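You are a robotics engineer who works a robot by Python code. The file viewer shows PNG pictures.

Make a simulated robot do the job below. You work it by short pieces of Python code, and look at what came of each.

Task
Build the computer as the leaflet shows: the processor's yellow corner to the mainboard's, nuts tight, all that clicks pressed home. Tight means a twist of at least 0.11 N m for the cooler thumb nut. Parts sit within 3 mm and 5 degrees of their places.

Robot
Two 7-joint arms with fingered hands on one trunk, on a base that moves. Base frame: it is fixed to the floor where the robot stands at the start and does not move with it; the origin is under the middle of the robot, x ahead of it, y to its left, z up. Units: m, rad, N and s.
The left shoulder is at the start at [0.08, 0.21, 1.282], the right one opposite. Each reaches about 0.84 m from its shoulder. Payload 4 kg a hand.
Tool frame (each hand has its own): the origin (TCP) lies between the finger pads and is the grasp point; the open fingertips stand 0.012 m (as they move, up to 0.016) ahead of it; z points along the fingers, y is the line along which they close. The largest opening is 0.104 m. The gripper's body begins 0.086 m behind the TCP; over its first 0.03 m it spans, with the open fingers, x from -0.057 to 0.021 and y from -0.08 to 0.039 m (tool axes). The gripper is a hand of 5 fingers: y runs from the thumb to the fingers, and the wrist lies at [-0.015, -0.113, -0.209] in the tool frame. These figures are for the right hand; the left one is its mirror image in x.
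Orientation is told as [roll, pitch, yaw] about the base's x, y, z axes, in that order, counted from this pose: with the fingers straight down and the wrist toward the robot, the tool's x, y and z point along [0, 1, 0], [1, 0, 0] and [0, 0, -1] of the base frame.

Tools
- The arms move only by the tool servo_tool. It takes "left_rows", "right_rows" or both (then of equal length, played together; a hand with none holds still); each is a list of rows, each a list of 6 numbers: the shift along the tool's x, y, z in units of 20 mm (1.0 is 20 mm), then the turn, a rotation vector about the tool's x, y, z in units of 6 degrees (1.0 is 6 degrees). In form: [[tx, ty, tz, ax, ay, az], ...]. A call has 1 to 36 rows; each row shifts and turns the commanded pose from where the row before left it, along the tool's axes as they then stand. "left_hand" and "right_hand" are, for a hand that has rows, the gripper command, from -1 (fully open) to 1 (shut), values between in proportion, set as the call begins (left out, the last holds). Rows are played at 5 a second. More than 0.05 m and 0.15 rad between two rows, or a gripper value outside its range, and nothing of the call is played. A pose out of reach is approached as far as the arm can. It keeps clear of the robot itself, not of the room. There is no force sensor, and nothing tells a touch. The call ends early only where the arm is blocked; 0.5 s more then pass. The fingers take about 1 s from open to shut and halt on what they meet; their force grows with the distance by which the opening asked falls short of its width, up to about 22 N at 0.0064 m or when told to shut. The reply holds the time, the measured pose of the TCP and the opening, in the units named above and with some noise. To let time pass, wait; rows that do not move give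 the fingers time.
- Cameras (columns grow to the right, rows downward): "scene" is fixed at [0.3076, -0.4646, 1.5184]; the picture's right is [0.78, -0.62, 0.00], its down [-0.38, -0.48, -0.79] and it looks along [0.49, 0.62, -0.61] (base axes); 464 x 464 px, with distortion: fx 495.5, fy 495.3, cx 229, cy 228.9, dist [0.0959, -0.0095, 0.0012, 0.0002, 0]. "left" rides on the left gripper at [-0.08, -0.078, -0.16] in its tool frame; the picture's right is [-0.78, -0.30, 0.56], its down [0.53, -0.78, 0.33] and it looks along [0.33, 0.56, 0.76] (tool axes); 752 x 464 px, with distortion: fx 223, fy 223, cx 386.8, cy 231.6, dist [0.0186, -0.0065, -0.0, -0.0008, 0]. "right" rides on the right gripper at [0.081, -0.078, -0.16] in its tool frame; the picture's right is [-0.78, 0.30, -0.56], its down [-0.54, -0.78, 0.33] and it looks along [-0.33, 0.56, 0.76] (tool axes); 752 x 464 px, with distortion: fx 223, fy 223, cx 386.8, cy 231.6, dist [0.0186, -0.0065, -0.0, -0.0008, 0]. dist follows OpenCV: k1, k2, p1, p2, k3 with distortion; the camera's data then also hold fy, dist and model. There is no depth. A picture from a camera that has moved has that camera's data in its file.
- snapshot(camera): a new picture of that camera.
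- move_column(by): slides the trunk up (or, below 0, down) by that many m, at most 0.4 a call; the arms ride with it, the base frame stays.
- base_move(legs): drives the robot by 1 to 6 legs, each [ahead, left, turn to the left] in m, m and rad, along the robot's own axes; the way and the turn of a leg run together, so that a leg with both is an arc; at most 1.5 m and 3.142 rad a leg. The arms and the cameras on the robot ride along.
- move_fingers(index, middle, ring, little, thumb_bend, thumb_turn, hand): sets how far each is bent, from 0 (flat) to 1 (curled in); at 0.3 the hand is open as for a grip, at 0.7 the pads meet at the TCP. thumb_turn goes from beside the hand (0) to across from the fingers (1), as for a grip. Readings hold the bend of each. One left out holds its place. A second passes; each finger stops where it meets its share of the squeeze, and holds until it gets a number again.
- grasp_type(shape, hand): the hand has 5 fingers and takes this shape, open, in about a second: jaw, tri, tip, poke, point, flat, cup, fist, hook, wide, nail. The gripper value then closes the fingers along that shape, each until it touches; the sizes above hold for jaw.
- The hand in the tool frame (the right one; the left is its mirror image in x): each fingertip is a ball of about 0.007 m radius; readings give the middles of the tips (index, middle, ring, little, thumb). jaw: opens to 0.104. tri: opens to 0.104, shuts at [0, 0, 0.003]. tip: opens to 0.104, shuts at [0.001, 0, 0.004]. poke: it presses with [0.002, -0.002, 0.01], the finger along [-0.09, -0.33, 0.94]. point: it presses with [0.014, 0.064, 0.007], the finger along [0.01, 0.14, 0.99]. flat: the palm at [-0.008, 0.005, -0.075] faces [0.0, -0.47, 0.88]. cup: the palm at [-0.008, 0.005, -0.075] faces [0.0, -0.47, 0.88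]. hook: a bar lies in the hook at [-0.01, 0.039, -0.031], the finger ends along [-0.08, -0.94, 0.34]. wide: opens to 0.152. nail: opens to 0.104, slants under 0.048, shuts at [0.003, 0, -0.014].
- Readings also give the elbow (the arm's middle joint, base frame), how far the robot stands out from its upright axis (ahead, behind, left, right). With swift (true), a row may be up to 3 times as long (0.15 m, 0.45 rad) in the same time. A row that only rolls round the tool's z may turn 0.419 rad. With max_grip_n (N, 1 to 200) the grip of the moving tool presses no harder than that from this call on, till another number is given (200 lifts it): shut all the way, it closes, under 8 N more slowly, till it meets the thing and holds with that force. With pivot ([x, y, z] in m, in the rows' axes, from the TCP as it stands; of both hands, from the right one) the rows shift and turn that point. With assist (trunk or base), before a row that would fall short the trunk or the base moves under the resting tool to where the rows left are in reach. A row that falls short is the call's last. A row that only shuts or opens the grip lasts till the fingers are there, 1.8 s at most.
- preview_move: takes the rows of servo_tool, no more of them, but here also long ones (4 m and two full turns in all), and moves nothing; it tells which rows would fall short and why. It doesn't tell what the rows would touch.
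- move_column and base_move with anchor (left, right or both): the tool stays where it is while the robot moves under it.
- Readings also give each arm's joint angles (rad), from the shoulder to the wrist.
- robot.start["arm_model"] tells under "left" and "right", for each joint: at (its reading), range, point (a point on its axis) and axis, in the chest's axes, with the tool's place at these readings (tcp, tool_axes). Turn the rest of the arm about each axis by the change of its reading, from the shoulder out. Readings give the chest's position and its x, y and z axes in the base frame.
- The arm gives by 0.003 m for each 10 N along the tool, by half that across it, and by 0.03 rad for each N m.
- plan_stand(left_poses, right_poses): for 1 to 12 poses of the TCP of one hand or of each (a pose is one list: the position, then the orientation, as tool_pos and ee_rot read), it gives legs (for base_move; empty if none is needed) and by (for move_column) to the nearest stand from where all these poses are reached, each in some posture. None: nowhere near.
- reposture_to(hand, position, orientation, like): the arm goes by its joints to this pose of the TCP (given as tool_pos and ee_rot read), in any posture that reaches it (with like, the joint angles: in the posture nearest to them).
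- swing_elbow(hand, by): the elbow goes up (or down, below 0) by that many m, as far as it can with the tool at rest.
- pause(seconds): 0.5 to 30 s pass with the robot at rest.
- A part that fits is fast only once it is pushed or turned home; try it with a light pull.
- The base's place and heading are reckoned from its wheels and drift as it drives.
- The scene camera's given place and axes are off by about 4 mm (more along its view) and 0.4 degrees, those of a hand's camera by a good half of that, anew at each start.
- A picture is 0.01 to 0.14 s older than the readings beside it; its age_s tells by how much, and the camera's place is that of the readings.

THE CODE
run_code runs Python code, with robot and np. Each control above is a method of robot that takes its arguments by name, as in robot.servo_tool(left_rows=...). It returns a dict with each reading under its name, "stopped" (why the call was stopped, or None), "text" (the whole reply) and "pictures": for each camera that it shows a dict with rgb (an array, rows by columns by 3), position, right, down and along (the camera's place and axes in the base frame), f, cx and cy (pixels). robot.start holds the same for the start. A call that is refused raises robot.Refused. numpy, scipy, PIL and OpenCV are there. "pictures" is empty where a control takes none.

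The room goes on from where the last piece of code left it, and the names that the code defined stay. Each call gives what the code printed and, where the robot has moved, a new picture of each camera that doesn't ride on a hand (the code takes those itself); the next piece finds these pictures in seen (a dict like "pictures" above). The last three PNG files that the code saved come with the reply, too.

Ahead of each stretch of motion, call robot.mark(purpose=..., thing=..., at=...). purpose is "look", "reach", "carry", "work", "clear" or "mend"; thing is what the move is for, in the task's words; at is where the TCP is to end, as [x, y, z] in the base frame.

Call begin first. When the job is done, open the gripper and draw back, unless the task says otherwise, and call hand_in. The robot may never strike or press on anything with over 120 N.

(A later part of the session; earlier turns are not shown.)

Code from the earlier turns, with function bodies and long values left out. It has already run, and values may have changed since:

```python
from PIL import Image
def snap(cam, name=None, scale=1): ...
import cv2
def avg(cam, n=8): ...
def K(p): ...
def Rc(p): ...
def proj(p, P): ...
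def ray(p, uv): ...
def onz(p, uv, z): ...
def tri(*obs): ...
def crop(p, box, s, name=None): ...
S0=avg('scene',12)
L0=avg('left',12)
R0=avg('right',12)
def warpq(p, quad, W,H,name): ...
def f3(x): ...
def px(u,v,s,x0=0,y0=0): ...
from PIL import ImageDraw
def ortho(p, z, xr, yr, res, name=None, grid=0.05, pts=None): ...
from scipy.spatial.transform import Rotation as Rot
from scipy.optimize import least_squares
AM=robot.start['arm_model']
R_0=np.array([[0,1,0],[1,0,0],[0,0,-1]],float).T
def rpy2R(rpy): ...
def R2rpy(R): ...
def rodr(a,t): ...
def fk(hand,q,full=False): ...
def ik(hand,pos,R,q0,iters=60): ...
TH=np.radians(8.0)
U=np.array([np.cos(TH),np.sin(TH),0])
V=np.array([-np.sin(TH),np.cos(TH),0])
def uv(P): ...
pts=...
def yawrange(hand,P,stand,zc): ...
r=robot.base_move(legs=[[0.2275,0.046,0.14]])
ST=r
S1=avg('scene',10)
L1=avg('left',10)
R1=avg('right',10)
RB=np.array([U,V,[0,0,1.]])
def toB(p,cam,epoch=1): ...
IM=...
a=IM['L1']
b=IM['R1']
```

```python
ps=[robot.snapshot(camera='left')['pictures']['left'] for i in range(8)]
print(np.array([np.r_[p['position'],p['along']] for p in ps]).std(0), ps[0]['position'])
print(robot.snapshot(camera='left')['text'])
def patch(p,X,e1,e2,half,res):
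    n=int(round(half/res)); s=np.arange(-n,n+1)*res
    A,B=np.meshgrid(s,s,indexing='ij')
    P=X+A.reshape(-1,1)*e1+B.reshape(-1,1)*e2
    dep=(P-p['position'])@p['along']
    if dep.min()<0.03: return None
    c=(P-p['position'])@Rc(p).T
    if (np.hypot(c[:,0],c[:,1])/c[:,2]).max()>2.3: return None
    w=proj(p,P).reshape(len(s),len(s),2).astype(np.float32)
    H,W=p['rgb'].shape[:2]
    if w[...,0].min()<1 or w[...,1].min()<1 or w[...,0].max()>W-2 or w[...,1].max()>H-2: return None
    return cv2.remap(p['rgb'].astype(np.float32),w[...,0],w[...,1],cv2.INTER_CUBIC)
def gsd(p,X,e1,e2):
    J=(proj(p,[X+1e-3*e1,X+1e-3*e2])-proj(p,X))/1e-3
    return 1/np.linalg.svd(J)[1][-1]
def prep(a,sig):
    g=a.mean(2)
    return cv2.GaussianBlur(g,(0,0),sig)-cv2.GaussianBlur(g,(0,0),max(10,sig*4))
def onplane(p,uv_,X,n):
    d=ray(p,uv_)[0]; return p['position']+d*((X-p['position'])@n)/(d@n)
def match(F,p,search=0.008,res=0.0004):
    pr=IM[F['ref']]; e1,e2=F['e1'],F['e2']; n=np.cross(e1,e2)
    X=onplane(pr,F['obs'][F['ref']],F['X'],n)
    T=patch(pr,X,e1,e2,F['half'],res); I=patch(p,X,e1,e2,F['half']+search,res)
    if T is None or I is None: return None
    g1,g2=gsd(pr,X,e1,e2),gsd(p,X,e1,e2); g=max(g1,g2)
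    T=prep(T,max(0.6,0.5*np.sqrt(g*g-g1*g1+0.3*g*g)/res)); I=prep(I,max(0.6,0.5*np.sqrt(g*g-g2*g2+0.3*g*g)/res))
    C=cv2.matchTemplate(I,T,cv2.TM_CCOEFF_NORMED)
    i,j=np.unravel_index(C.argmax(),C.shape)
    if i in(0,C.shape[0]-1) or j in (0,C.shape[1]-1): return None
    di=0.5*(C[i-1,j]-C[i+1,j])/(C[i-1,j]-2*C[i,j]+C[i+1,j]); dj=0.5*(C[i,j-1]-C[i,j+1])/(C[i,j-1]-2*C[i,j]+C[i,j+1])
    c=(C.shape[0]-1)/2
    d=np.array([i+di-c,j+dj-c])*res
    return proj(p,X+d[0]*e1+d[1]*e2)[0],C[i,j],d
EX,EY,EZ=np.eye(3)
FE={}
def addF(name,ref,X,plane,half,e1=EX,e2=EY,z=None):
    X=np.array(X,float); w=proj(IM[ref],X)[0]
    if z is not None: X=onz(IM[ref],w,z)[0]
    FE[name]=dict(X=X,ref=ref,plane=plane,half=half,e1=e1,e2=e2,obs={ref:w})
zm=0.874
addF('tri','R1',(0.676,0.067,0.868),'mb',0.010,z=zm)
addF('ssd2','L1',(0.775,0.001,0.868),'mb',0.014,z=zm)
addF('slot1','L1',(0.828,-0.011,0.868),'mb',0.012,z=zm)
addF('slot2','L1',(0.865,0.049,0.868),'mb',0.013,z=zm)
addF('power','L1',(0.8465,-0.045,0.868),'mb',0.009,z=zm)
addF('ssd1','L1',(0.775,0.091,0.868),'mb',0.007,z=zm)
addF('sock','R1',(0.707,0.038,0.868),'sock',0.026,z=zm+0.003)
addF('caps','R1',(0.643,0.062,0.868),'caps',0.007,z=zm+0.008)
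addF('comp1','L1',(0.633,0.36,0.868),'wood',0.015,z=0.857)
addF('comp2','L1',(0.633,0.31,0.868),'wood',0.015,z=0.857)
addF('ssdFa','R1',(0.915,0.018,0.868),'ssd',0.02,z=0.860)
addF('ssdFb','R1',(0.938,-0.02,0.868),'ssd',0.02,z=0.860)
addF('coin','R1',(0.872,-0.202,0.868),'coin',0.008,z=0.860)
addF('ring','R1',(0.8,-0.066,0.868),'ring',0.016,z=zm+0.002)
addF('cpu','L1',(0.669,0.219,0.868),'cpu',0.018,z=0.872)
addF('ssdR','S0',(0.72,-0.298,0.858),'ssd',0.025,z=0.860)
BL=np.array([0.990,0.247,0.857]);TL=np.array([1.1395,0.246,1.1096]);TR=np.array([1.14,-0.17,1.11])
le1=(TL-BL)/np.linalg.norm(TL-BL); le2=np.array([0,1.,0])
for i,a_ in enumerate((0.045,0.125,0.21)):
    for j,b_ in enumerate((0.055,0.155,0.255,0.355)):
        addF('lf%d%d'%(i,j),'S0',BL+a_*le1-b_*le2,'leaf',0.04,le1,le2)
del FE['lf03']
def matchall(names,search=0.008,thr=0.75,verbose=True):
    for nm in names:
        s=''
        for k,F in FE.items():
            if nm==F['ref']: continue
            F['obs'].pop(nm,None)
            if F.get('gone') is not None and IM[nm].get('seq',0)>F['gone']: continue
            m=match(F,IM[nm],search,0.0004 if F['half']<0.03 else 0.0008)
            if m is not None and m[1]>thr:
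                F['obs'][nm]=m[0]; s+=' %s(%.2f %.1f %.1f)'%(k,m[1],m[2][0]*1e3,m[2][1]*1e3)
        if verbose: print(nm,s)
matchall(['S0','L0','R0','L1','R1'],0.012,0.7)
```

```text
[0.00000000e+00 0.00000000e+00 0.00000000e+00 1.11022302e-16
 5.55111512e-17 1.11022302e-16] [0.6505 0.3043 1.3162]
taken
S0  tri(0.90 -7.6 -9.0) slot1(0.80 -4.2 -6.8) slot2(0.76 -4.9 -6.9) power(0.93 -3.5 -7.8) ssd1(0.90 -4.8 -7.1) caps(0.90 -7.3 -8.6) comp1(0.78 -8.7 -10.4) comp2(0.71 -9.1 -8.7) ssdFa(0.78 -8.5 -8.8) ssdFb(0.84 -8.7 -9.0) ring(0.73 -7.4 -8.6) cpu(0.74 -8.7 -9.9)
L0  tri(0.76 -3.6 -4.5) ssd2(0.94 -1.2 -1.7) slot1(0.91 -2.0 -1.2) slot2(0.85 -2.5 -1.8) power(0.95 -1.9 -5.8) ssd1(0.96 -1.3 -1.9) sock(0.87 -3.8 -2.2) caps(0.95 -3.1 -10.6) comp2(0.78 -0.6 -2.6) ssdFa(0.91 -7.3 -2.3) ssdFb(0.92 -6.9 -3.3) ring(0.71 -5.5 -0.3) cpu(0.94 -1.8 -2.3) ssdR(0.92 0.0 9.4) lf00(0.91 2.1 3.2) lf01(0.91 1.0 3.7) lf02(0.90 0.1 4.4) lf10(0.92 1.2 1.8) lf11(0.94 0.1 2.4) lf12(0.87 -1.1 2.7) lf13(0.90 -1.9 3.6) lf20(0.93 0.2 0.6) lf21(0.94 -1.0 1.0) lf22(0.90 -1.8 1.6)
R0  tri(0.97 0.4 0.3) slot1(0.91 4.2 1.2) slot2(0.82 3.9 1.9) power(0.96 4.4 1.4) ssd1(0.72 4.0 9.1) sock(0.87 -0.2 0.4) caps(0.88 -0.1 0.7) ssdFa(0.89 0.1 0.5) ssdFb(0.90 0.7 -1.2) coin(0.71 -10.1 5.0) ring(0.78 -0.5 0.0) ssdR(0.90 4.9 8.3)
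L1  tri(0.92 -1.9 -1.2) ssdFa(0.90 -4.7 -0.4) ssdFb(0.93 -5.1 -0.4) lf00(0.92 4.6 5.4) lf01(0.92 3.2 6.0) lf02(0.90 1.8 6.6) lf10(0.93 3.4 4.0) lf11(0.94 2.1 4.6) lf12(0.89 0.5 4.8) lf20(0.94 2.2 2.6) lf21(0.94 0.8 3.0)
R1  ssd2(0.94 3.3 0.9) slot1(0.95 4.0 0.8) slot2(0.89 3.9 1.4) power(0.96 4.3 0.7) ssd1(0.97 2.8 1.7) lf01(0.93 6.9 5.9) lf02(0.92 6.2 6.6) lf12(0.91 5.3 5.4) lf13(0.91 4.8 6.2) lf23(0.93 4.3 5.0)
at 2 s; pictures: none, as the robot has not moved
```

```python
CAL={'scene':np.zeros(6),'left':np.zeros(6),'right':np.zeros(6),'odo':np.zeros(3)}
def corr(p,cal,dp=None):
    c=cal[p['cam']]; R=p['R0']; pos=p['p0']+R.T@c[:3]; R=Rot.from_rotvec(c[3:]).as_matrix()@R
    if p['epoch']==0:
        o=cal['odo']; Rz=Rot.from_rotvec([0,0,o[2]]).as_matrix(); c0=np.array([0.23,0.03,0])
        pos=Rz@(pos-c0)+c0+[o[0],o[1],0]; R=R@Rz.T
    if dp is not None:
        pos=pos+dp[:3]; R=R@Rot.from_rotvec(dp[3:]).as_matrix().T
    q=dict(p); q['position']=pos; q['right'],q['down'],q['along']=R
    return q
ZP={'mb':0.874,'wood':0.857}
DP={}
def bundle(verbose=True,sp=0.0003,sr=0.0012):
    fk_=[k for k,F in FE.items() if len(F['obs'])>=2]
    ims=[n for n in IM if IM[n]['cam']!='scene' and any(n in FE[k]['obs'] for k in fk_)]
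    allims=[n for n in IM if any(n in FE[k]['obs'] for k in fk_)]
    x0=np.r_[CAL['scene'],CAL['left'],CAL['right'],CAL['odo'],ZP['mb'],ZP['wood'],np.concatenate([FE[k]['X'] for k in fk_]),np.concatenate([DP.get(n,np.zeros(6)) for n in ims])]
    nf=len(fk_)
    idx={n:[i for i,k in enumerate(fk_) if n in FE[k]['obs']] for n in allims}
    ob={n:np.array([FE[fk_[i]]['obs'][n] for i in idx[n]]) for n in allims}
    def un(x): return {'scene':x[0:6],'left':x[6:12],'right':x[12:18],'odo':x[18:21]},x[21:23],x[23:23+3*nf].reshape(-1,3),dict(zip(ims,x[23+3*nf:].reshape(-1,6)))
    mb=[i for i,k in enumerate(fk_) if FE[k]['plane']=='mb']; wd=[i for i,k in enumerate(fk_) if FE[k]['plane']=='wood']
    def res(x,rep=False):
        cal,z,X,dp=un(x); r=[]
        for n in allims:
            e=proj(corr(IM[n],cal,dp.get(n)),X[idx[n]])-ob[n]
            if rep: print(n,len(e),'rms',f3(np.sqrt((e**2).mean())),'bad',[(fk_[idx[n][i]],np.round(e[i],1).tolist()) for i in range(len(e)) if np.abs(e[i]).max()>0.7], 'dp',np.round(dp.get(n,np.zeros(6))*1e3,1))
            e=e.ravel()/0.2; r.append(e/(1+(e/2.5)**2)**0.35)
        r.append(cal['scene']/np.r_[.003,.003,.005,.005,.005,.005])
        for h in('left','right'): r.append(cal[h]/np.r_[.0016,.0016,.0025,.003,.003,.003])
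        r.append(cal['odo']/np.r_[.004,.004,.006])
        r.append((X[mb,2]-z[0])/1e-4); r.append((X[wd,2]-z[1])/1e-4)
        for n in ims: r.append(dp[n]/np.r_[sp,sp,sp,sr,sr,sr])
        for (key,val,sg) in ZCON: r.append([(z[key]-val)/sg])
        return np.concatenate(r)
    s=least_squares(res,x0,x_scale=1e-3,max_nfev=25)
    cal,z,X,dp=un(s.x); CAL.update({k:v.copy() for k,v in cal.items()}); ZP['mb'],ZP['wood']=z; DP.update(dp)
    for i,k in enumerate(fk_): FE[k]['X']=X[i].copy()
    for n in IM: IM[n]=corr(IM[n],CAL,DP.get(n))
    if verbose:
        if verbose>1 or True: res(s.x,True)
        C=np.linalg.pinv(s.jac.T@s.jac); sd=np.sqrt(np.diag(C))
        for k,sl in (('scene',slice(0,6)),('left',slice(6,12)),('right',slice(12,18)),('odo',slice(18,21))): print(k,np.round(CAL[k]*1e3,1),'+-',np.round(sd[sl]*1e3,1))
        print(ZP,sd[21:23])
ZCON=[]
bundle(False)
matchall(['S0','L0','R0','L1','R1'],0.005,0.7,False)
bundle(False)
matchall(['S0','L0','R0','L1','R1'],0.003,0.75)
bundle()
for k,F in FE.items(): print(k,f3(F['X']),list(F['obs']))
```

```text
S0  tri(0.91 -0.1 -0.2) slot1(0.80 -0.3 0.5) slot2(0.76 -0.5 0.0) power(0.92 -0.3 -0.6) ssd1(0.88 0.7 0.2) caps(0.90 -0.1 0.1) comp1(0.79 0.2 -0.6) ssdFa(0.79 0.4 0.2) ssdFb(0.84 -0.0 -0.3)
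L0  tri(0.79 -0.5 -1.5) ssd2(0.94 0.2 0.0) slot1(0.91 -0.4 0.5) slot2(0.84 -0.7 0.0) ssd1(0.96 0.2 -0.0) sock(0.90 -0.0 0.1) caps(0.93 -0.4 0.2) comp2(0.78 0.4 -0.3) ssdFa(0.92 -0.1 0.5) ssdFb(0.92 1.0 -1.4) cpu(0.92 0.0 0.1) ssdR(0.93 -0.0 0.0) lf00(0.93 0.3 0.1) lf01(0.94 0.1 0.2) lf02(0.94 0.2 0.3) lf10(0.95 0.2 0.0) lf11(0.96 0.0 0.1) lf12(0.93 -0.2 0.1) lf13(0.94 -0.2 -0.0) lf20(0.96 0.0 0.0) lf21(0.96 -0.2 0.1) lf22(0.94 -0.2 -0.0)
R0  tri(0.97 0.2 -0.1) slot1(0.91 -0.1 0.0) slot2(0.84 -0.8 -0.1) power(0.96 -0.4 0.3) sock(0.87 0.2 0.1) caps(0.88 -0.4 0.2) ssdFa(0.90 0.3 0.2) ssdFb(0.91 1.1 -1.1) ring(0.79 0.6 0.1) ssdR(0.91 0.1 0.1)
L1  tri(0.93 0.1 -0.1) sock(0.81 -0.1 0.2) caps(0.97 -0.2 -0.0) ssdFa(0.92 0.0 0.3) ssdFb(0.94 0.1 -0.3) lf00(0.95 0.1 -0.0) lf01(0.95 0.0 0.0) lf02(0.95 0.0 0.1) lf10(0.96 0.1 0.0) lf11(0.97 0.1 -0.0) lf12(0.93 -0.2 -0.0) lf20(0.97 0.1 -0.0) lf21(0.97 -0.1 -0.0)
R1  ssd2(0.95 0.1 0.1) slot1(0.96 0.1 0.0) slot2(0.88 -0.2 -0.2) power(0.97 -0.1 0.2) ssd1(0.98 0.0 0.0) lf01(0.96 -0.0 0.1) lf02(0.95 0.1 0.2) lf12(0.94 -0.1 -0.0) lf13(0.93 0.0 -0.1) lf23(0.96 0.1 0.0)
S0 21 rms 0.0716 bad [] dp [0. 0. 0. 0. 0. 0.]
L0 22 rms 0.149 bad [('tri', [-0.8, 0.3])] dp [-0.1  0.1  0.1  0.4 -0.4 -0.2]
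R0 10 rms 0.1241 bad [] dp [ 0.1 -0.1 -0.  -0.4 -0.4 -0.1]
L1 21 rms 0.0501 bad [] dp [ 0.1 -0.  -0.1 -0.7 -0.4  0.6]
R1 16 rms 0.0699 bad [] dp [-0.1  0.   0.   0.2  0.6 -0.2]
scene [ 0.1  0.2  6.1 -5.3 -0.9 -5.3] +- [2.1 1.9 3.1 1.8 2.1 1.8]
left [-1.   0.5 -1.2 -2.9  1.9  4. ] +- [1.4 1.2 1.7 1.8 1.8 1.9]
right [ 0.7  0.8  1.7  2.  -0.5 -0.2] +- [1.3 1.3 1.6 1.8 2.1 1.9]
odo [ 0.3  0.6 -0. ] +- [1.4 1.1 1.4]
{'mb': np.float64(0.8736398924732134), 'wood': np.float64(0.8563805047454174)} [0.00296993 0.00321166]
tri [0.6749 0.0625 0.8736] ['R1', 'S0', 'L0', 'R0', 'L1']
ssd2 [0.7765 0.0024 0.8736] ['L1', 'L0', 'R1']
slot1 [ 0.8291 -0.0094  0.8736] ['L1', 'S0', 'L0', 'R0', 'R1']
slot2 [0.8655 0.0501 0.8736] ['L1', 'S0', 'L0', 'R0', 'R1']
power [ 0.8477 -0.0433  0.8736] ['L1', 'S0', 'R0', 'R1']
ssd1 [0.7763 0.0918 0.8737] ['L1', 'S0', 'L0', 'R1']
sock [0.7047 0.0336 0.8756] ['R1', 'L0', 'R0', 'L1']
caps [0.6416 0.0551 0.8815] ['R1', 'S0', 'L0', 'R0', 'L1']
comp1 [0.6328 0.3634 0.8564] ['L1', 'S0']
comp2 [0.633  0.312  0.8564] ['L1', 'L0']
ssdFa [0.9213 0.0177 0.8585] ['R1', 'S0', 'L0', 'R0', 'L1']
ssdFb [ 0.9449 -0.0217  0.8583] ['R1', 'S0', 'L0', 'R0', 'L1']
coin [ 0.8805 -0.2085  0.8535] ['R1']
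ring [ 0.7959 -0.0682  0.8744] ['R1', 'R0']
cpu [0.6706 0.2185 0.8701] ['L1', 'L0']
ssdR [ 0.7239 -0.2927  0.8583] ['S0', 'L0', 'R0']
lf00 [1.0218 0.1975 0.8964] ['S0', 'L0', 'L1']
lf01 [1.0207 0.097  0.8962] ['S0', 'L0', 'L1', 'R1']
lf02 [ 1.0196 -0.0035  0.8961] ['S0', 'L0', 'L1', 'R1']
lf10 [1.0619 0.1962 0.9657] ['S0', 'L0', 'L1']
lf11 [1.0606 0.0956 0.9656] ['S0', 'L0', 'L1']
lf12 [ 1.0594 -0.0049  0.9653] ['S0', 'L0', 'L1', 'R1']
lf13 [ 1.0591 -0.1049  0.9647] ['S0', 'L0', 'R1']
lf20 [1.1043 0.1947 1.0393] ['S0', 'L0', 'L1']
lf21 [1.1032 0.0943 1.039 ] ['S0', 'L0', 'L1']
lf22 [ 1.1024 -0.006   1.0386] ['S0', 'L0']
lf23 [ 1.101  -0.1063  1.0386] ['S0', 'R1']
at 2 s; pictures: none, as the robot has not moved
```

```python
def multi(names,z,c,half,res,name,grid=0.01,pts=None,cols=3,gain=1.0):
    ims=[]
    hx,hy=(half,half) if np.isscalar(half) else half
    zs=z if isinstance(z,(list,tuple)) else [z]*len(names)
    for n,zz in zip(names,zs):
        p=dict(IM[n]); p['rgb']=255*(np.clip(p['rgb'],0,255)/255)**(1/gain)
        im=ortho(p,zz,(c[0]-hx,c[0]+hx),(c[1]-hy,c[1]+hy),res,None,grid,pts); ImageDraw.Draw(im).text((im.width-90,im.height-14),'%s z=%.4f'%(n,zz),fill=(255,255,255)); ims.append(im)
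    w,h=ims[0].size; cols=min(cols,len(ims)); rows=-(-len(ims)//cols)
    out=Image.new('RGB',(w*cols,h*rows))
    for i,im in enumerate(ims): out.paste(im,((i%cols)*w,(i//cols)*h))
    out.save(name)
multi(['L1','L0','R0','S0'],0.870,(0.67,0.22),0.035,0.0001,'a.png',cols=2)
multi(['L1','R1','R0','S0'],0.877,(0.705,0.034),0.055,0.00015,'b.png',cols=2,gain=1.5)
def leafview(n):
    X=FE['lf11']['X']; e1=(FE['lf21']['X']-FE['lf01']['X']); e1/=np.linalg.norm(e1); e2=FE['lf10']['X']-FE['lf12']['X']; e2/=np.linalg.norm(e2)
    a=np.arange(0.14,-0.13,-0.0003); b=np.arange(0.16,-0.27,-0.0003); A,B=np.meshgrid(a,b,indexing='ij')
    w=proj(IM[n],X+A.reshape(-1,1)*e1+B.reshape(-1,1)*e2).reshape(len(a),len(b),2).astype(np.float32)
    return np.clip(cv2.remap(IM[n]['rgb'],w[...,0],w[...,1],cv2.INTER_CUBIC),0,255).astype(np.uint8)
Image.fromarray(np.vstack([leafview('L1'),leafview('R1')])).save('c.png')
```

```text
at 2 s; pictures: a.png, b.png, c.png
```

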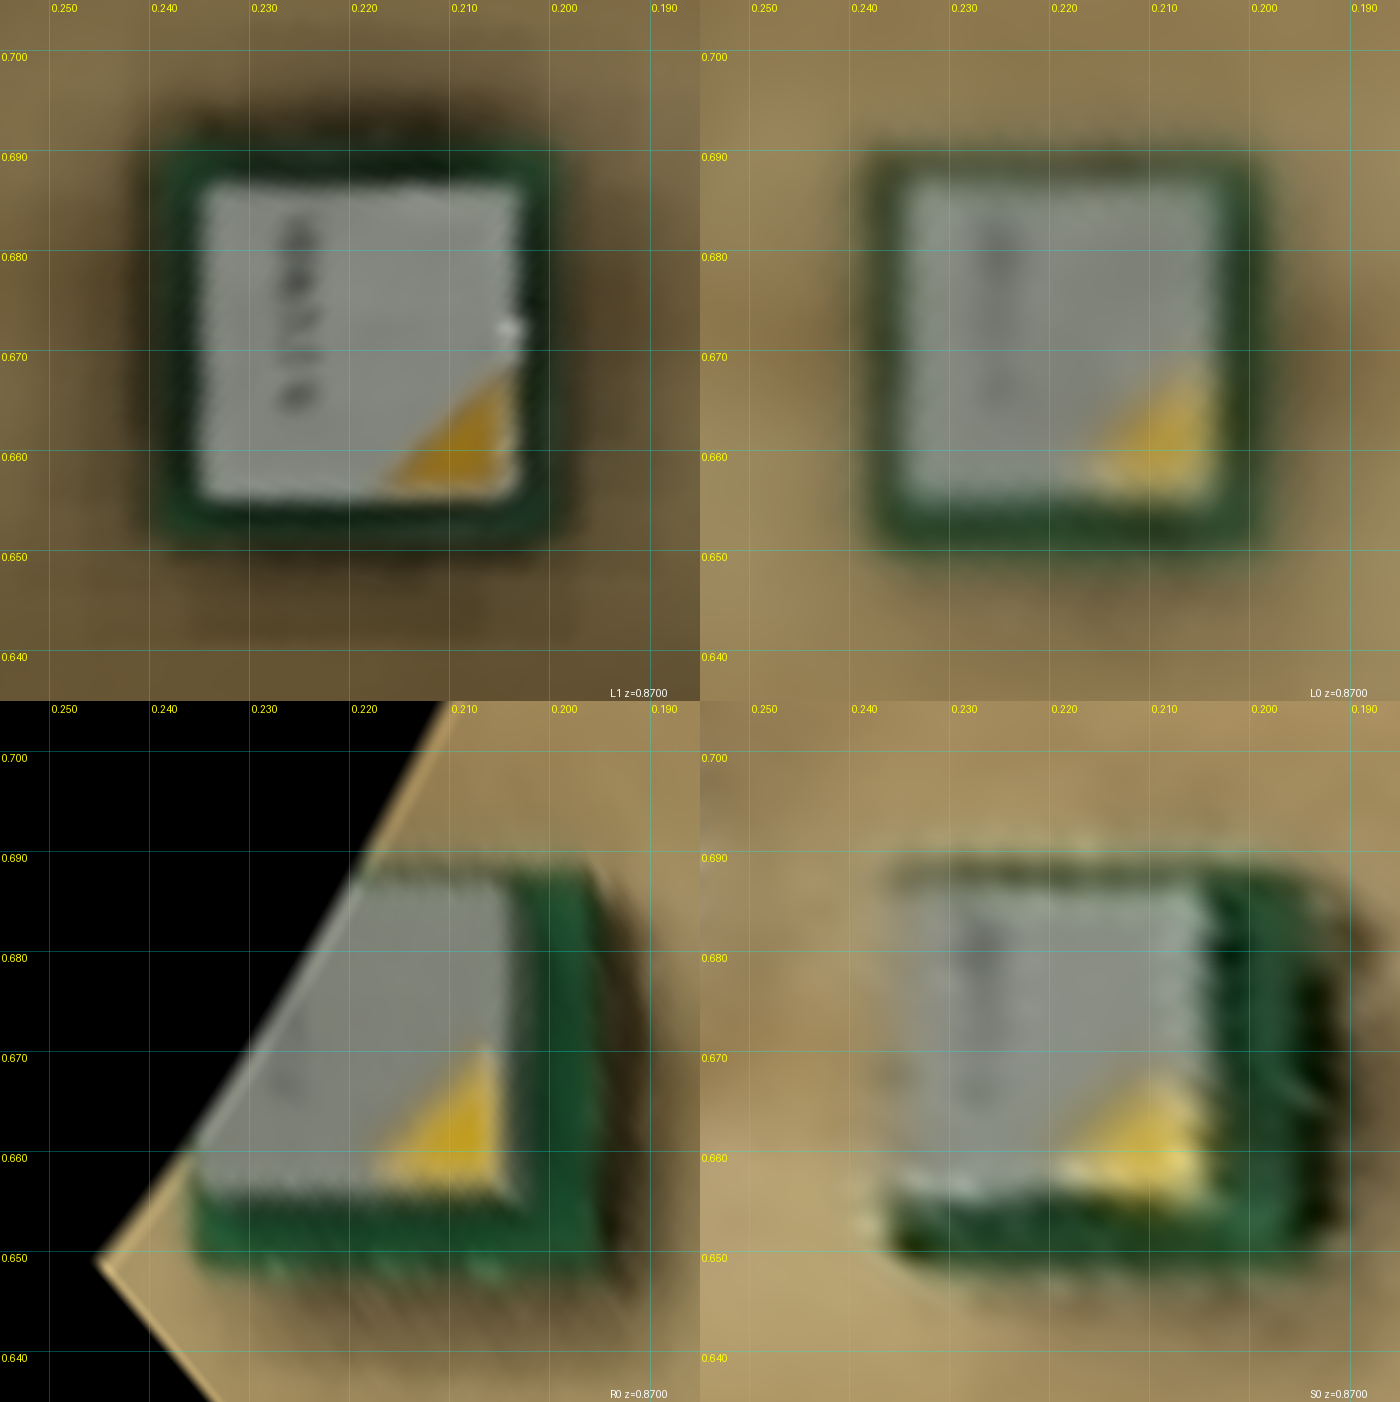

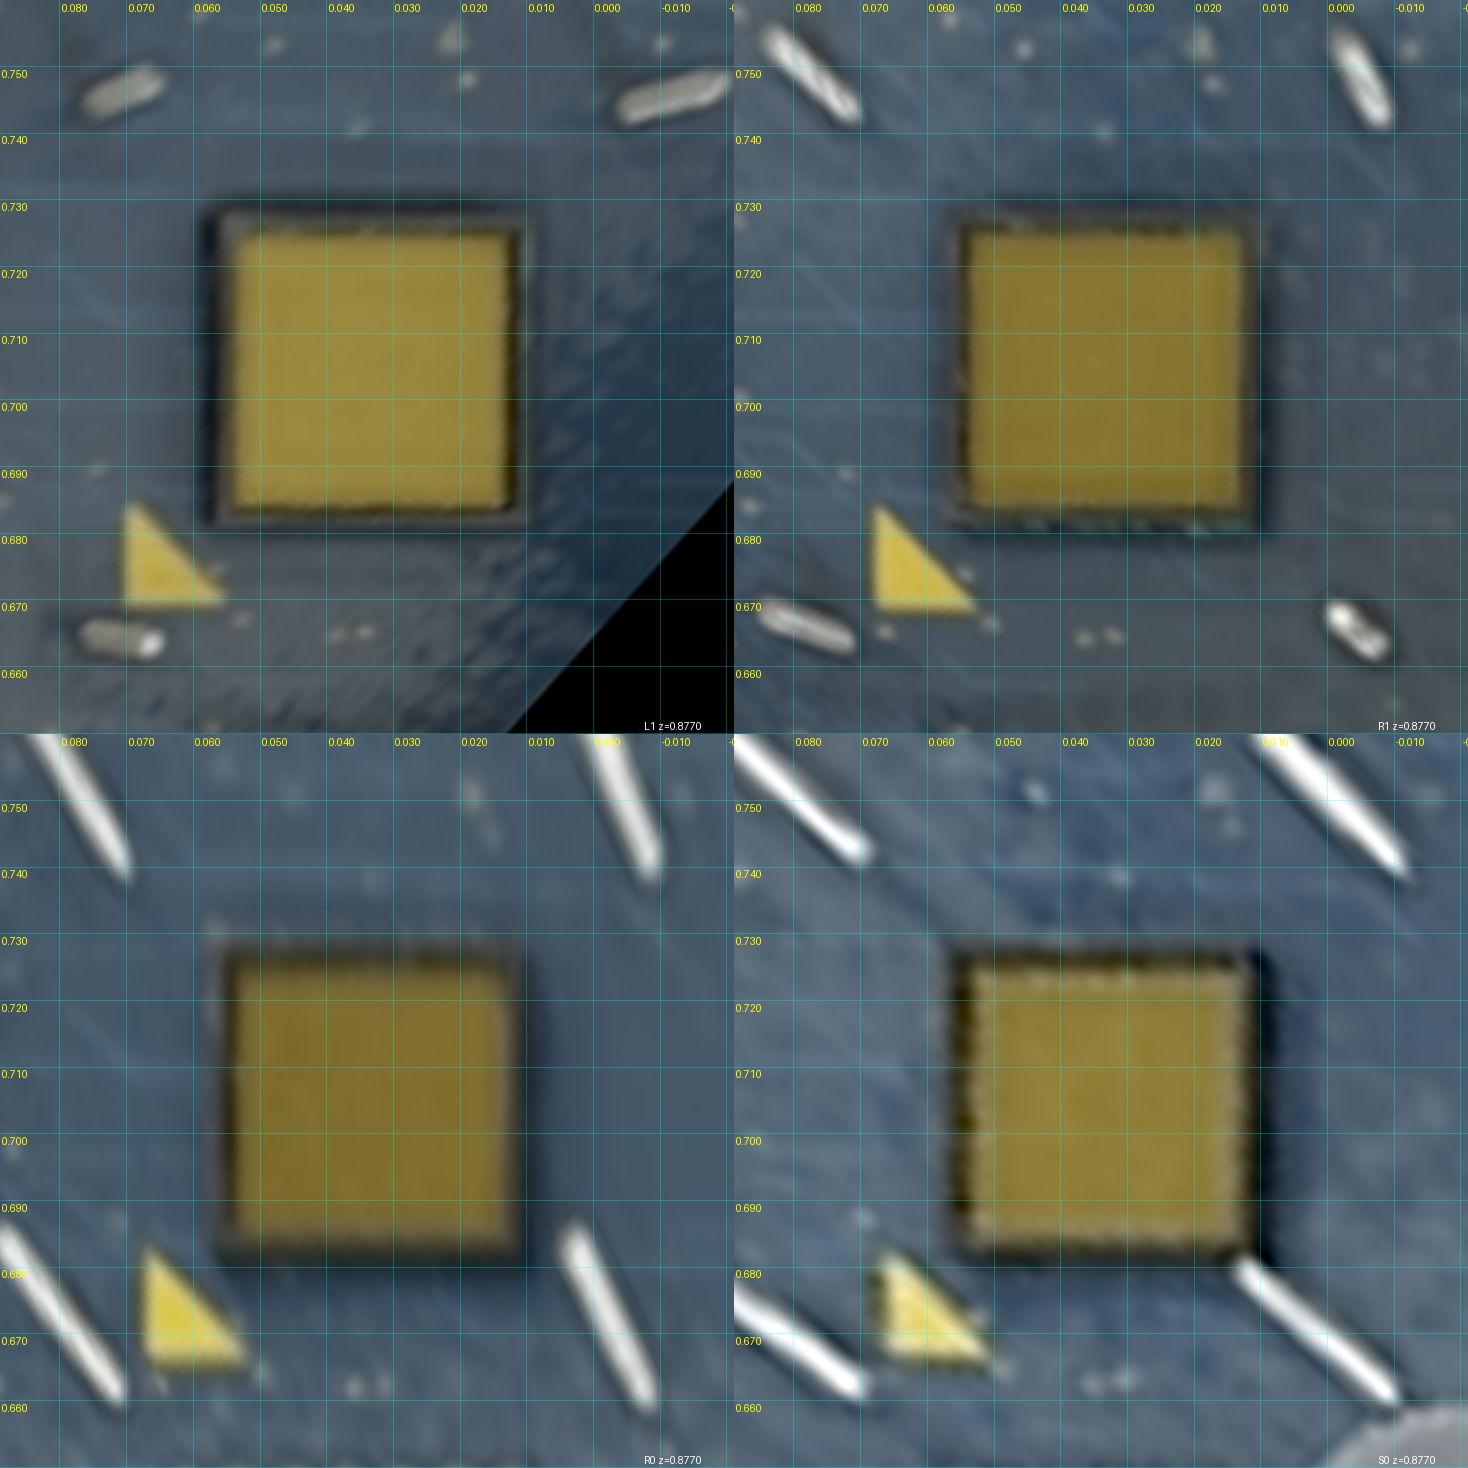

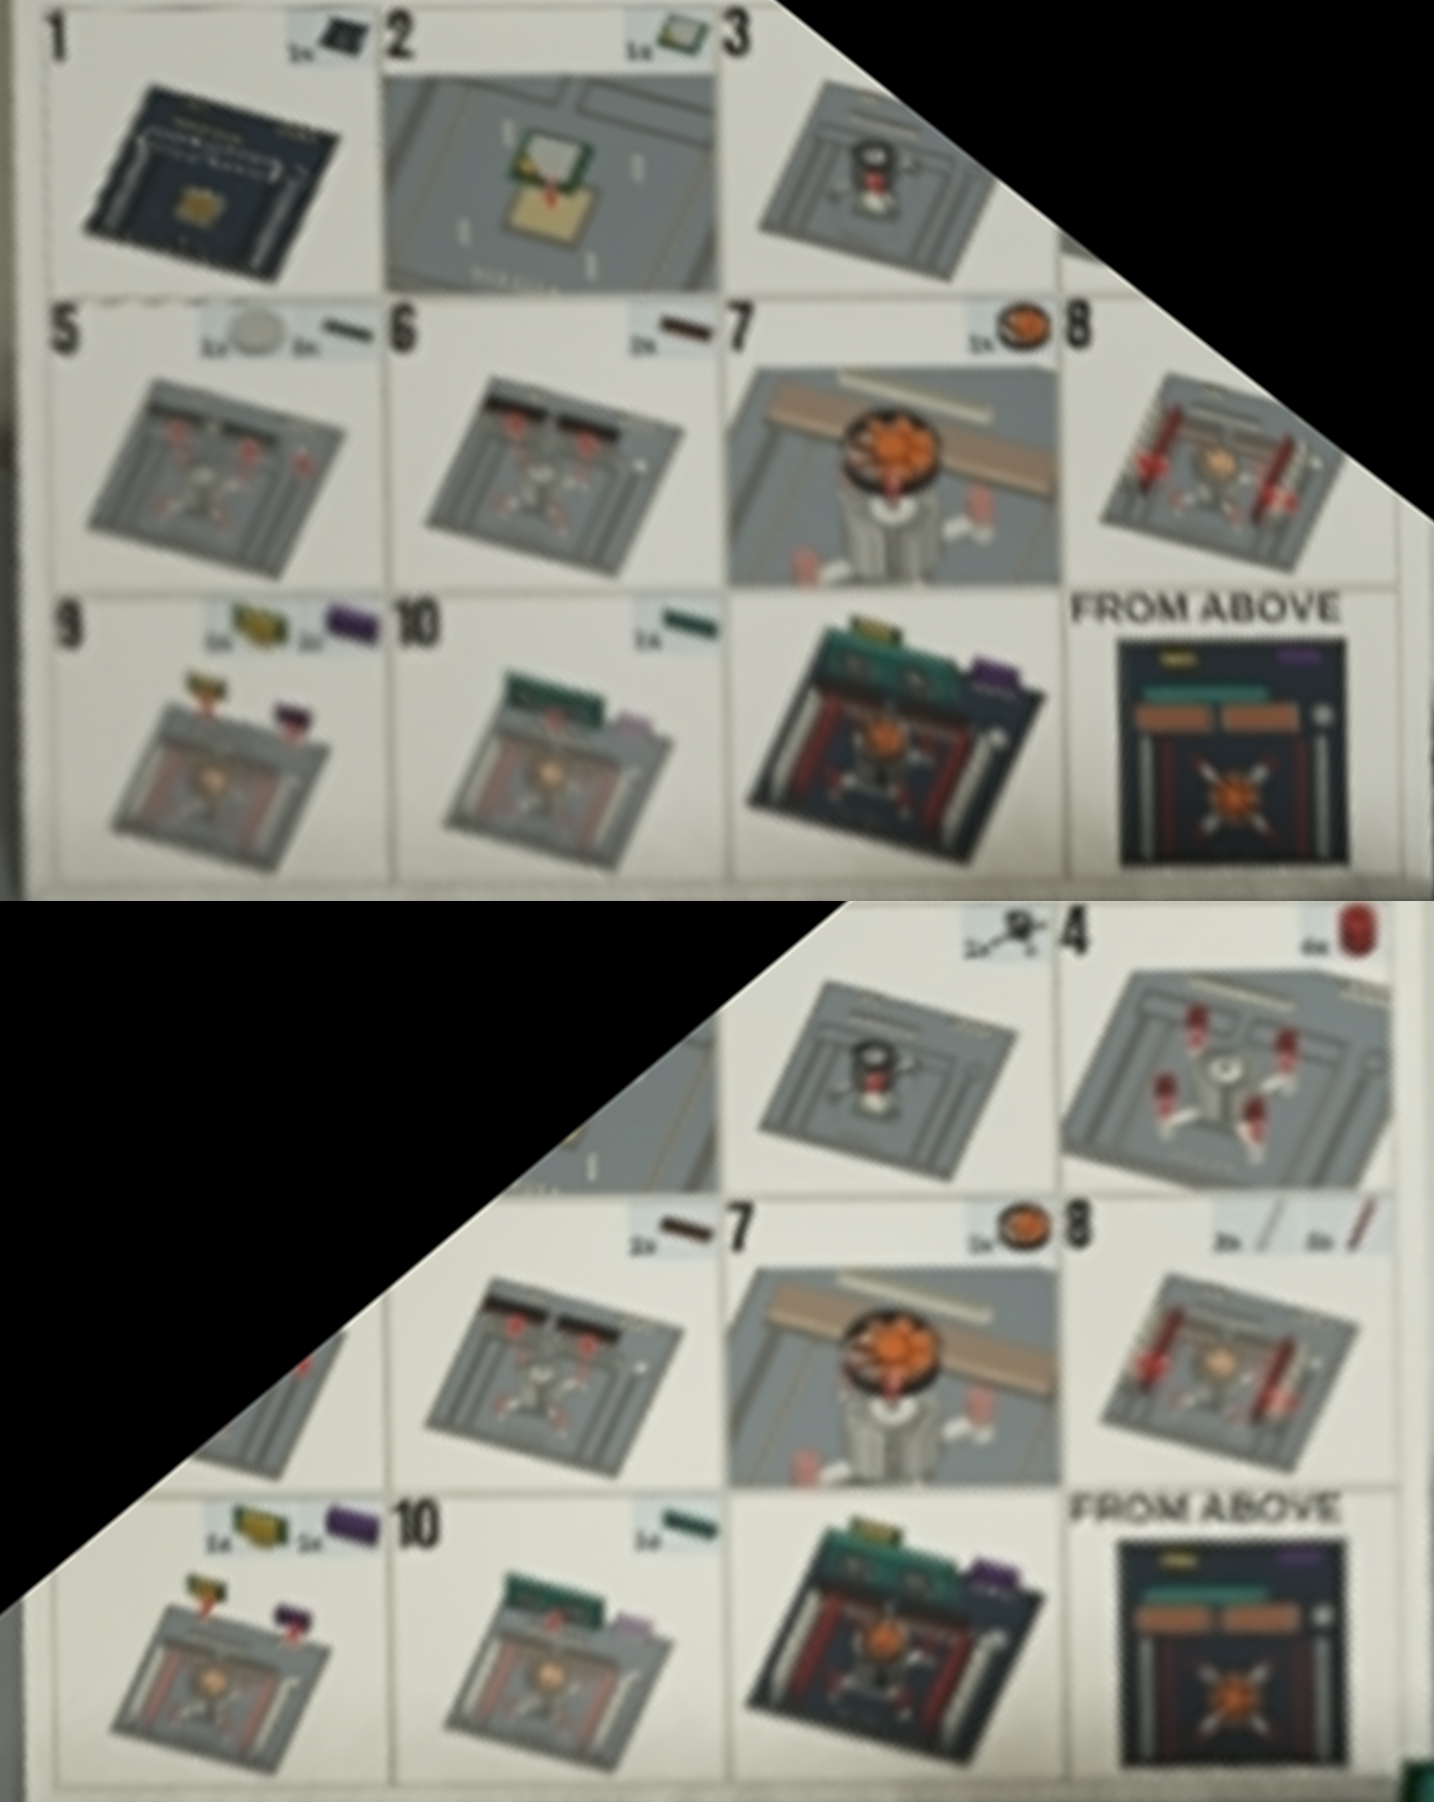

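```python
LOG=[]; SEQ=[0]
def upd(r):
    global ST
    ST={**ST,**{k:v for k,v in r.items() if k!='pictures'}}
    if r.get('stopped'): print('STOPPED:',r['stopped'])
    return r
def cur(h): return RB@np.array(ST[h+'_tool_pos']), RB@rpy2R(ST[h+'_ee_rot'])
def RY(yaw,pitch=0,roll=0):
    # board-frame orientation; pitch/roll (deg) about the yawed axes
    return Rot.from_euler('xyz',np.radians([roll,pitch,yaw])).as_matrix()@R_0
def show(h):
    p,R=cur(h); print(h,'pos',f3(p),'rpy',np.round(np.degrees(R2rpy(R)),2),'w',ST[h+'_gripper_width'],'cmd-meas',np.round((CMD[h][0]-p)*1e3,1),np.round(np.degrees(Rot.from_matrix(CMD[h][1]@R.T).as_rotvec()),2),'t',ST['t'])
CMD={h:cur(h) for h in('left','right')}
def gv(w): return float(np.clip(1-2*w/0.104,-1,1))
def mark(purpose,thing,p): robot.mark(purpose=purpose,thing=thing,at=[round(float(x),4) for x in RB.T@np.array(p,float)])
def rows_from(start,poses):
    p,R=start; rows=[]
    for p2,R2 in poses:
        rows.append([float(x) for x in np.r_[R.T@(p2-p)/0.02,Rot.from_matrix(R.T@R2).as_rotvec()/np.radians(6)]]); p,R=p2,R2
    return rows
from scipy.ndimage import gaussian_filter1d
def path(start,wps,step=0.035,ang=0.13,n=None,blend=0.02,ease=True):
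    # wps: list of (pos,R); corners blended, eased at both ends
    P=[start[0]]; Q=[np.zeros(3)]; Rs=[start[1]]
    dense=[];cost=[]
    pts=[start]+[(np.array(p,float),R) for p,R in wps]
    pp=[];rr=[]
    for (a,Ra),(b,Rb) in zip(pts[:-1],pts[1:]):
        rv=Rot.from_matrix(Rb@Ra.T).as_rotvec(); L=max(np.linalg.norm(b-a)/step,np.linalg.norm(rv)/ang,1e-3)
        m=max(2,int(L*40))
        for t in np.arange(m)/m: pp.append(a+(b-a)*t); rr.append(Rot.from_rotvec(rv*t).as_matrix()@Ra)
    pp.append(pts[-1][0]); rr.append(pts[-1][1]); pp=np.array(pp); rr=np.array(rr)
    if len(wps)>1 and blend>0:
        sg=blend/step*40*0.5; k=min(int(sg*4)+1,len(pp)-1)
        ext=np.r_[2*pp[0]-pp[k:0:-1],pp,2*pp[-1]-pp[-2:-k-2:-1]]
        pp=gaussian_filter1d(ext,sg,axis=0,mode='nearest')[k:k+len(pp)]; pp[-1]=pts[-1][0]
    tot=(len(pp)-1)/40
    if n is None: n=max(1,int(np.ceil(tot))+(2 if ease and tot>2 else 0))
    w=np.ones(n)
    if ease and n>=4: w[0]=w[-1]=0.35; w[1]=w[-2]=0.75 if n>=5 else 1
    s=np.cumsum(w)/w.sum()*(len(pp)-1)
    out=[]
    for x in s:
        i=min(int(x),len(pp)-2); f=x-i
        out.append((pp[i]*(1-f)+pp[i+1]*f, Rot.from_rotvec(Rot.from_matrix(rr[i+1]@rr[i].T).as_rotvec()*f).as_matrix()@rr[i]))
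    return out
def play(plans,grips=None,verbose=True,**kw):
    args=dict(kw); n=max(len(v) for v in plans.values())
    for h,poses in plans.items():
        rows=rows_from(CMD[h],poses); rows+=[[0.]*6]*(n-len(rows)); args[h+'_rows']=rows
        if grips and grips.get(h) is not None: args[h+'_hand']=grips[h]
    r=upd(robot.servo_tool(**args))
    for h,poses in plans.items():
        CMD[h]=poses[-1] if not r.get('stopped') else cur(h)
        if verbose: show(h)
    LOG.append(r['text'])
    if r.get('stopped'): print(r['text'][:600])
    return r
def go(h,wps,w=None,verbose=True,kw={},**pk):
    return play({h:path(CMD[h],wps,**pk)},{h:None if w is None else gv(w)},verbose,**kw)
def prev(h,wps,**pk):
    r=robot.preview_move(**{h+'_rows':rows_from(CMD[h],path(CMD[h],wps,**pk))}); print(r['text']); return r
def grip(h,w,n=1,**kw): return play({h:[CMD[h]]*n},{h:gv(w)},**kw)
def shape(h,s):
    r=upd(robot.grasp_type(shape=s,hand=h)); print(h,s,ST[h+'_bend'],ST[h+'_fingertips'],ST[h+'_gripper_width'])
def look(cam,name,n=6):
    p=toB(avg(cam,n),cam,0 if cam=='scene' else 1); SEQ[0]+=1; p['seq']=SEQ[0]
    p['tcp']={h:cur(h) for h in('left','right')}; p['tips']={h:np.array(ST[h+'_fingertips']) for h in('left','right')}
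    IM[name]=corr(p,CAL); return IM[name]
def tipsB(h):
    p,R=cur(h); return p+np.array(ST[h+'_fingertips'])@R.T
YB=-0.6
mark('reach','processor',[0.671,0.219,0.877])
shape('left','tri')
prev('left',[((0.671,0.219,0.93),RY(YB))])
```

```text
left tri [0.31, 0.3, 0.92, 0.92, 0.3, 0.97] [[-0.0083, 0.0581, 0.003], [0.0085, 0.0589, 0.0042], [0.0246, -0.0074, -0.0511], [0.0367, -0.0092, -0.0565], [-0.0001, -0.0586, 0.002]] 0.102
every row is in reach
left fingertips at the last pose, as now bent (base frame): [[0.691, 0.309, 0.929], [0.69, 0.326, 0.928], [0.621, 0.333, 0.982], [0.618, 0.345, 0.988], [0.574, 0.302, 0.93]]
at 3 s; pictures: scene
```

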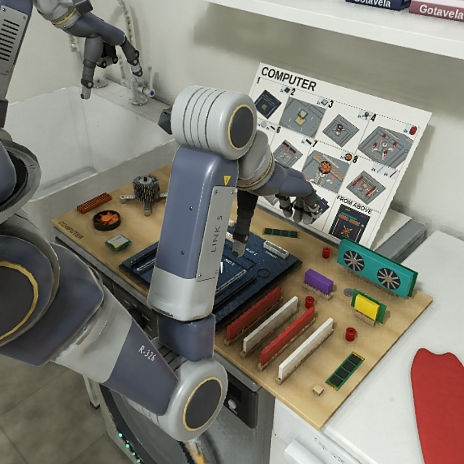

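```python
go('left',[((0.675,0.222,0.98),RY(YB)),((0.671,0.219,0.915),RY(YB))],w=0.058)
print(ST['left_fingertips'],ST['left_bend'],ST['left_elbow'],ST['chest position'])
look('left','L2'); look('right','R2'); look('scene','S2')
print(IM['R2']['p0'],IM['R1']['p0'])
p,R=cur('left'); print('cam in tool',R.T@(IM['L2']['p0']-p), (R.T@IM['L2']['R0'].T).T)
p,R=cur('right'); print('cam in tool',R.T@(IM['R2']['p0']-p), (R.T@IM['R2']['R0'].T).T)
matchall(['L2','R2'],0.004,0.8)
bundle()
crop(IM['L2'],(0,0,752,464),2,'a.png'); crop(IM['R2'],(0,0,376,232),4,'b.png'); crop(IM['S2'],(40,120,200,280),8,'c.png')
```

```text
left pos [0.6691 0.2197 0.9163] rpy [-0.11  0.06 -0.44] w 0.0582 cmd-meas [ 1.9 -0.7 -1.3] [ 0.11 -0.06 -0.16] t 6.4
[[-0.0089, 0.0363, 0.004], [0.008, 0.0361, 0.0037], [0.0248, -0.0067, -0.0552], [0.036, -0.0077, -0.0622], [-0.0001, -0.037, 0.003]] [0.48, 0.47, 0.95, 0.96, 0.48, 1.0] [0.252, 0.2817, 0.9813] [0.2256, 0.0643, 1.2833]
[ 0.60940348 -0.06989276  1.244     ] [ 0.61112708 -0.06912517  1.2427    ]
cam in tool [-0.08227173 -0.07661184 -0.16045925] [[-0.77433075 -0.29535551  0.5596222 ]
 [ 0.53617717 -0.77590912  0.33238395]
 [ 0.33604454  0.55743176  0.75917317]]
cam in tool [ 0.08073728 -0.07852878 -0.16114326] [[-0.77526822  0.29837388 -0.55671555]
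 [-0.53646125 -0.77630468  0.33099905]
 [-0.33341942  0.55526937  0.76191037]]
L2  ssd2(0.97 3.2 -1.1) ssd1(0.96 3.2 -0.2) caps(0.94 1.4 -0.5) cpu(0.93 2.1 1.5)
R2  tri(0.99 -0.1 0.7) ssd2(0.95 0.1 0.5) slot1(0.95 0.0 0.3) slot2(0.89 -0.0 0.4) power(0.95 -0.2 -0.4) ssd1(0.97 0.1 0.6) sock(0.88 -0.2 0.5) caps(0.99 -0.3 0.7) ssdFa(0.97 0.2 0.2) ssdFb(0.95 0.2 0.1) ring(0.91 -0.2 0.2) lf01(0.95 0.3 0.4) lf02(0.95 0.1 0.5) lf12(0.93 0.1 0.2) lf13(0.93 0.1 -0.1) lf23(0.95 0.2 0.0)
S0 21 rms 0.07 bad [] dp [0. 0. 0. 0. 0. 0.]
L0 22 rms 0.1486 bad [('tri', [-0.7, 0.3])] dp [-0.1  0.   0.1  0.3 -0.6 -0.1]
R0 10 rms 0.1411 bad [] dp [ 0.1 -0.1  0.  -0.3 -0.5 -0.1]
L1 21 rms 0.0496 bad [] dp [ 0.1 -0.1 -0.  -0.8 -0.5  0.4]
R1 16 rms 0.0683 bad [] dp [-0.2  0.1  0.2  0.6  0.7 -0.4]
L2 4 rms 0.0307 bad [] dp [-0.   0.  -0.1  0.1  0.4  0.1]
R2 16 rms 0.0857 bad [] dp [ 0.1 -0.  -0.2 -0.6 -0.1  0.4]
scene [-1.1 -0.5  9.8 -5.8 -0.3 -4.9] +- [1.8 1.8 2.  1.7 2.  1.6]
left [-0.   0.2 -2.  -3.2  1.6  4.2] +- [1.2 1.2 1.6 1.7 1.5 1.6]
right [ 0.6  0.2  1.   1.3 -0.6 -0.2] +- [1.2 1.2 1.5 1.7 1.9 1.8]
odo [ 2.2  1.6 -0.5] +- [0.6 0.9 1.2]
{'mb': np.float64(0.8777341046357138), 'wood': np.float64(0.8605826145107951)} [0.00169343 0.00189234]
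at 6 s; pictures: scene, a.png, b.png, c.png
```

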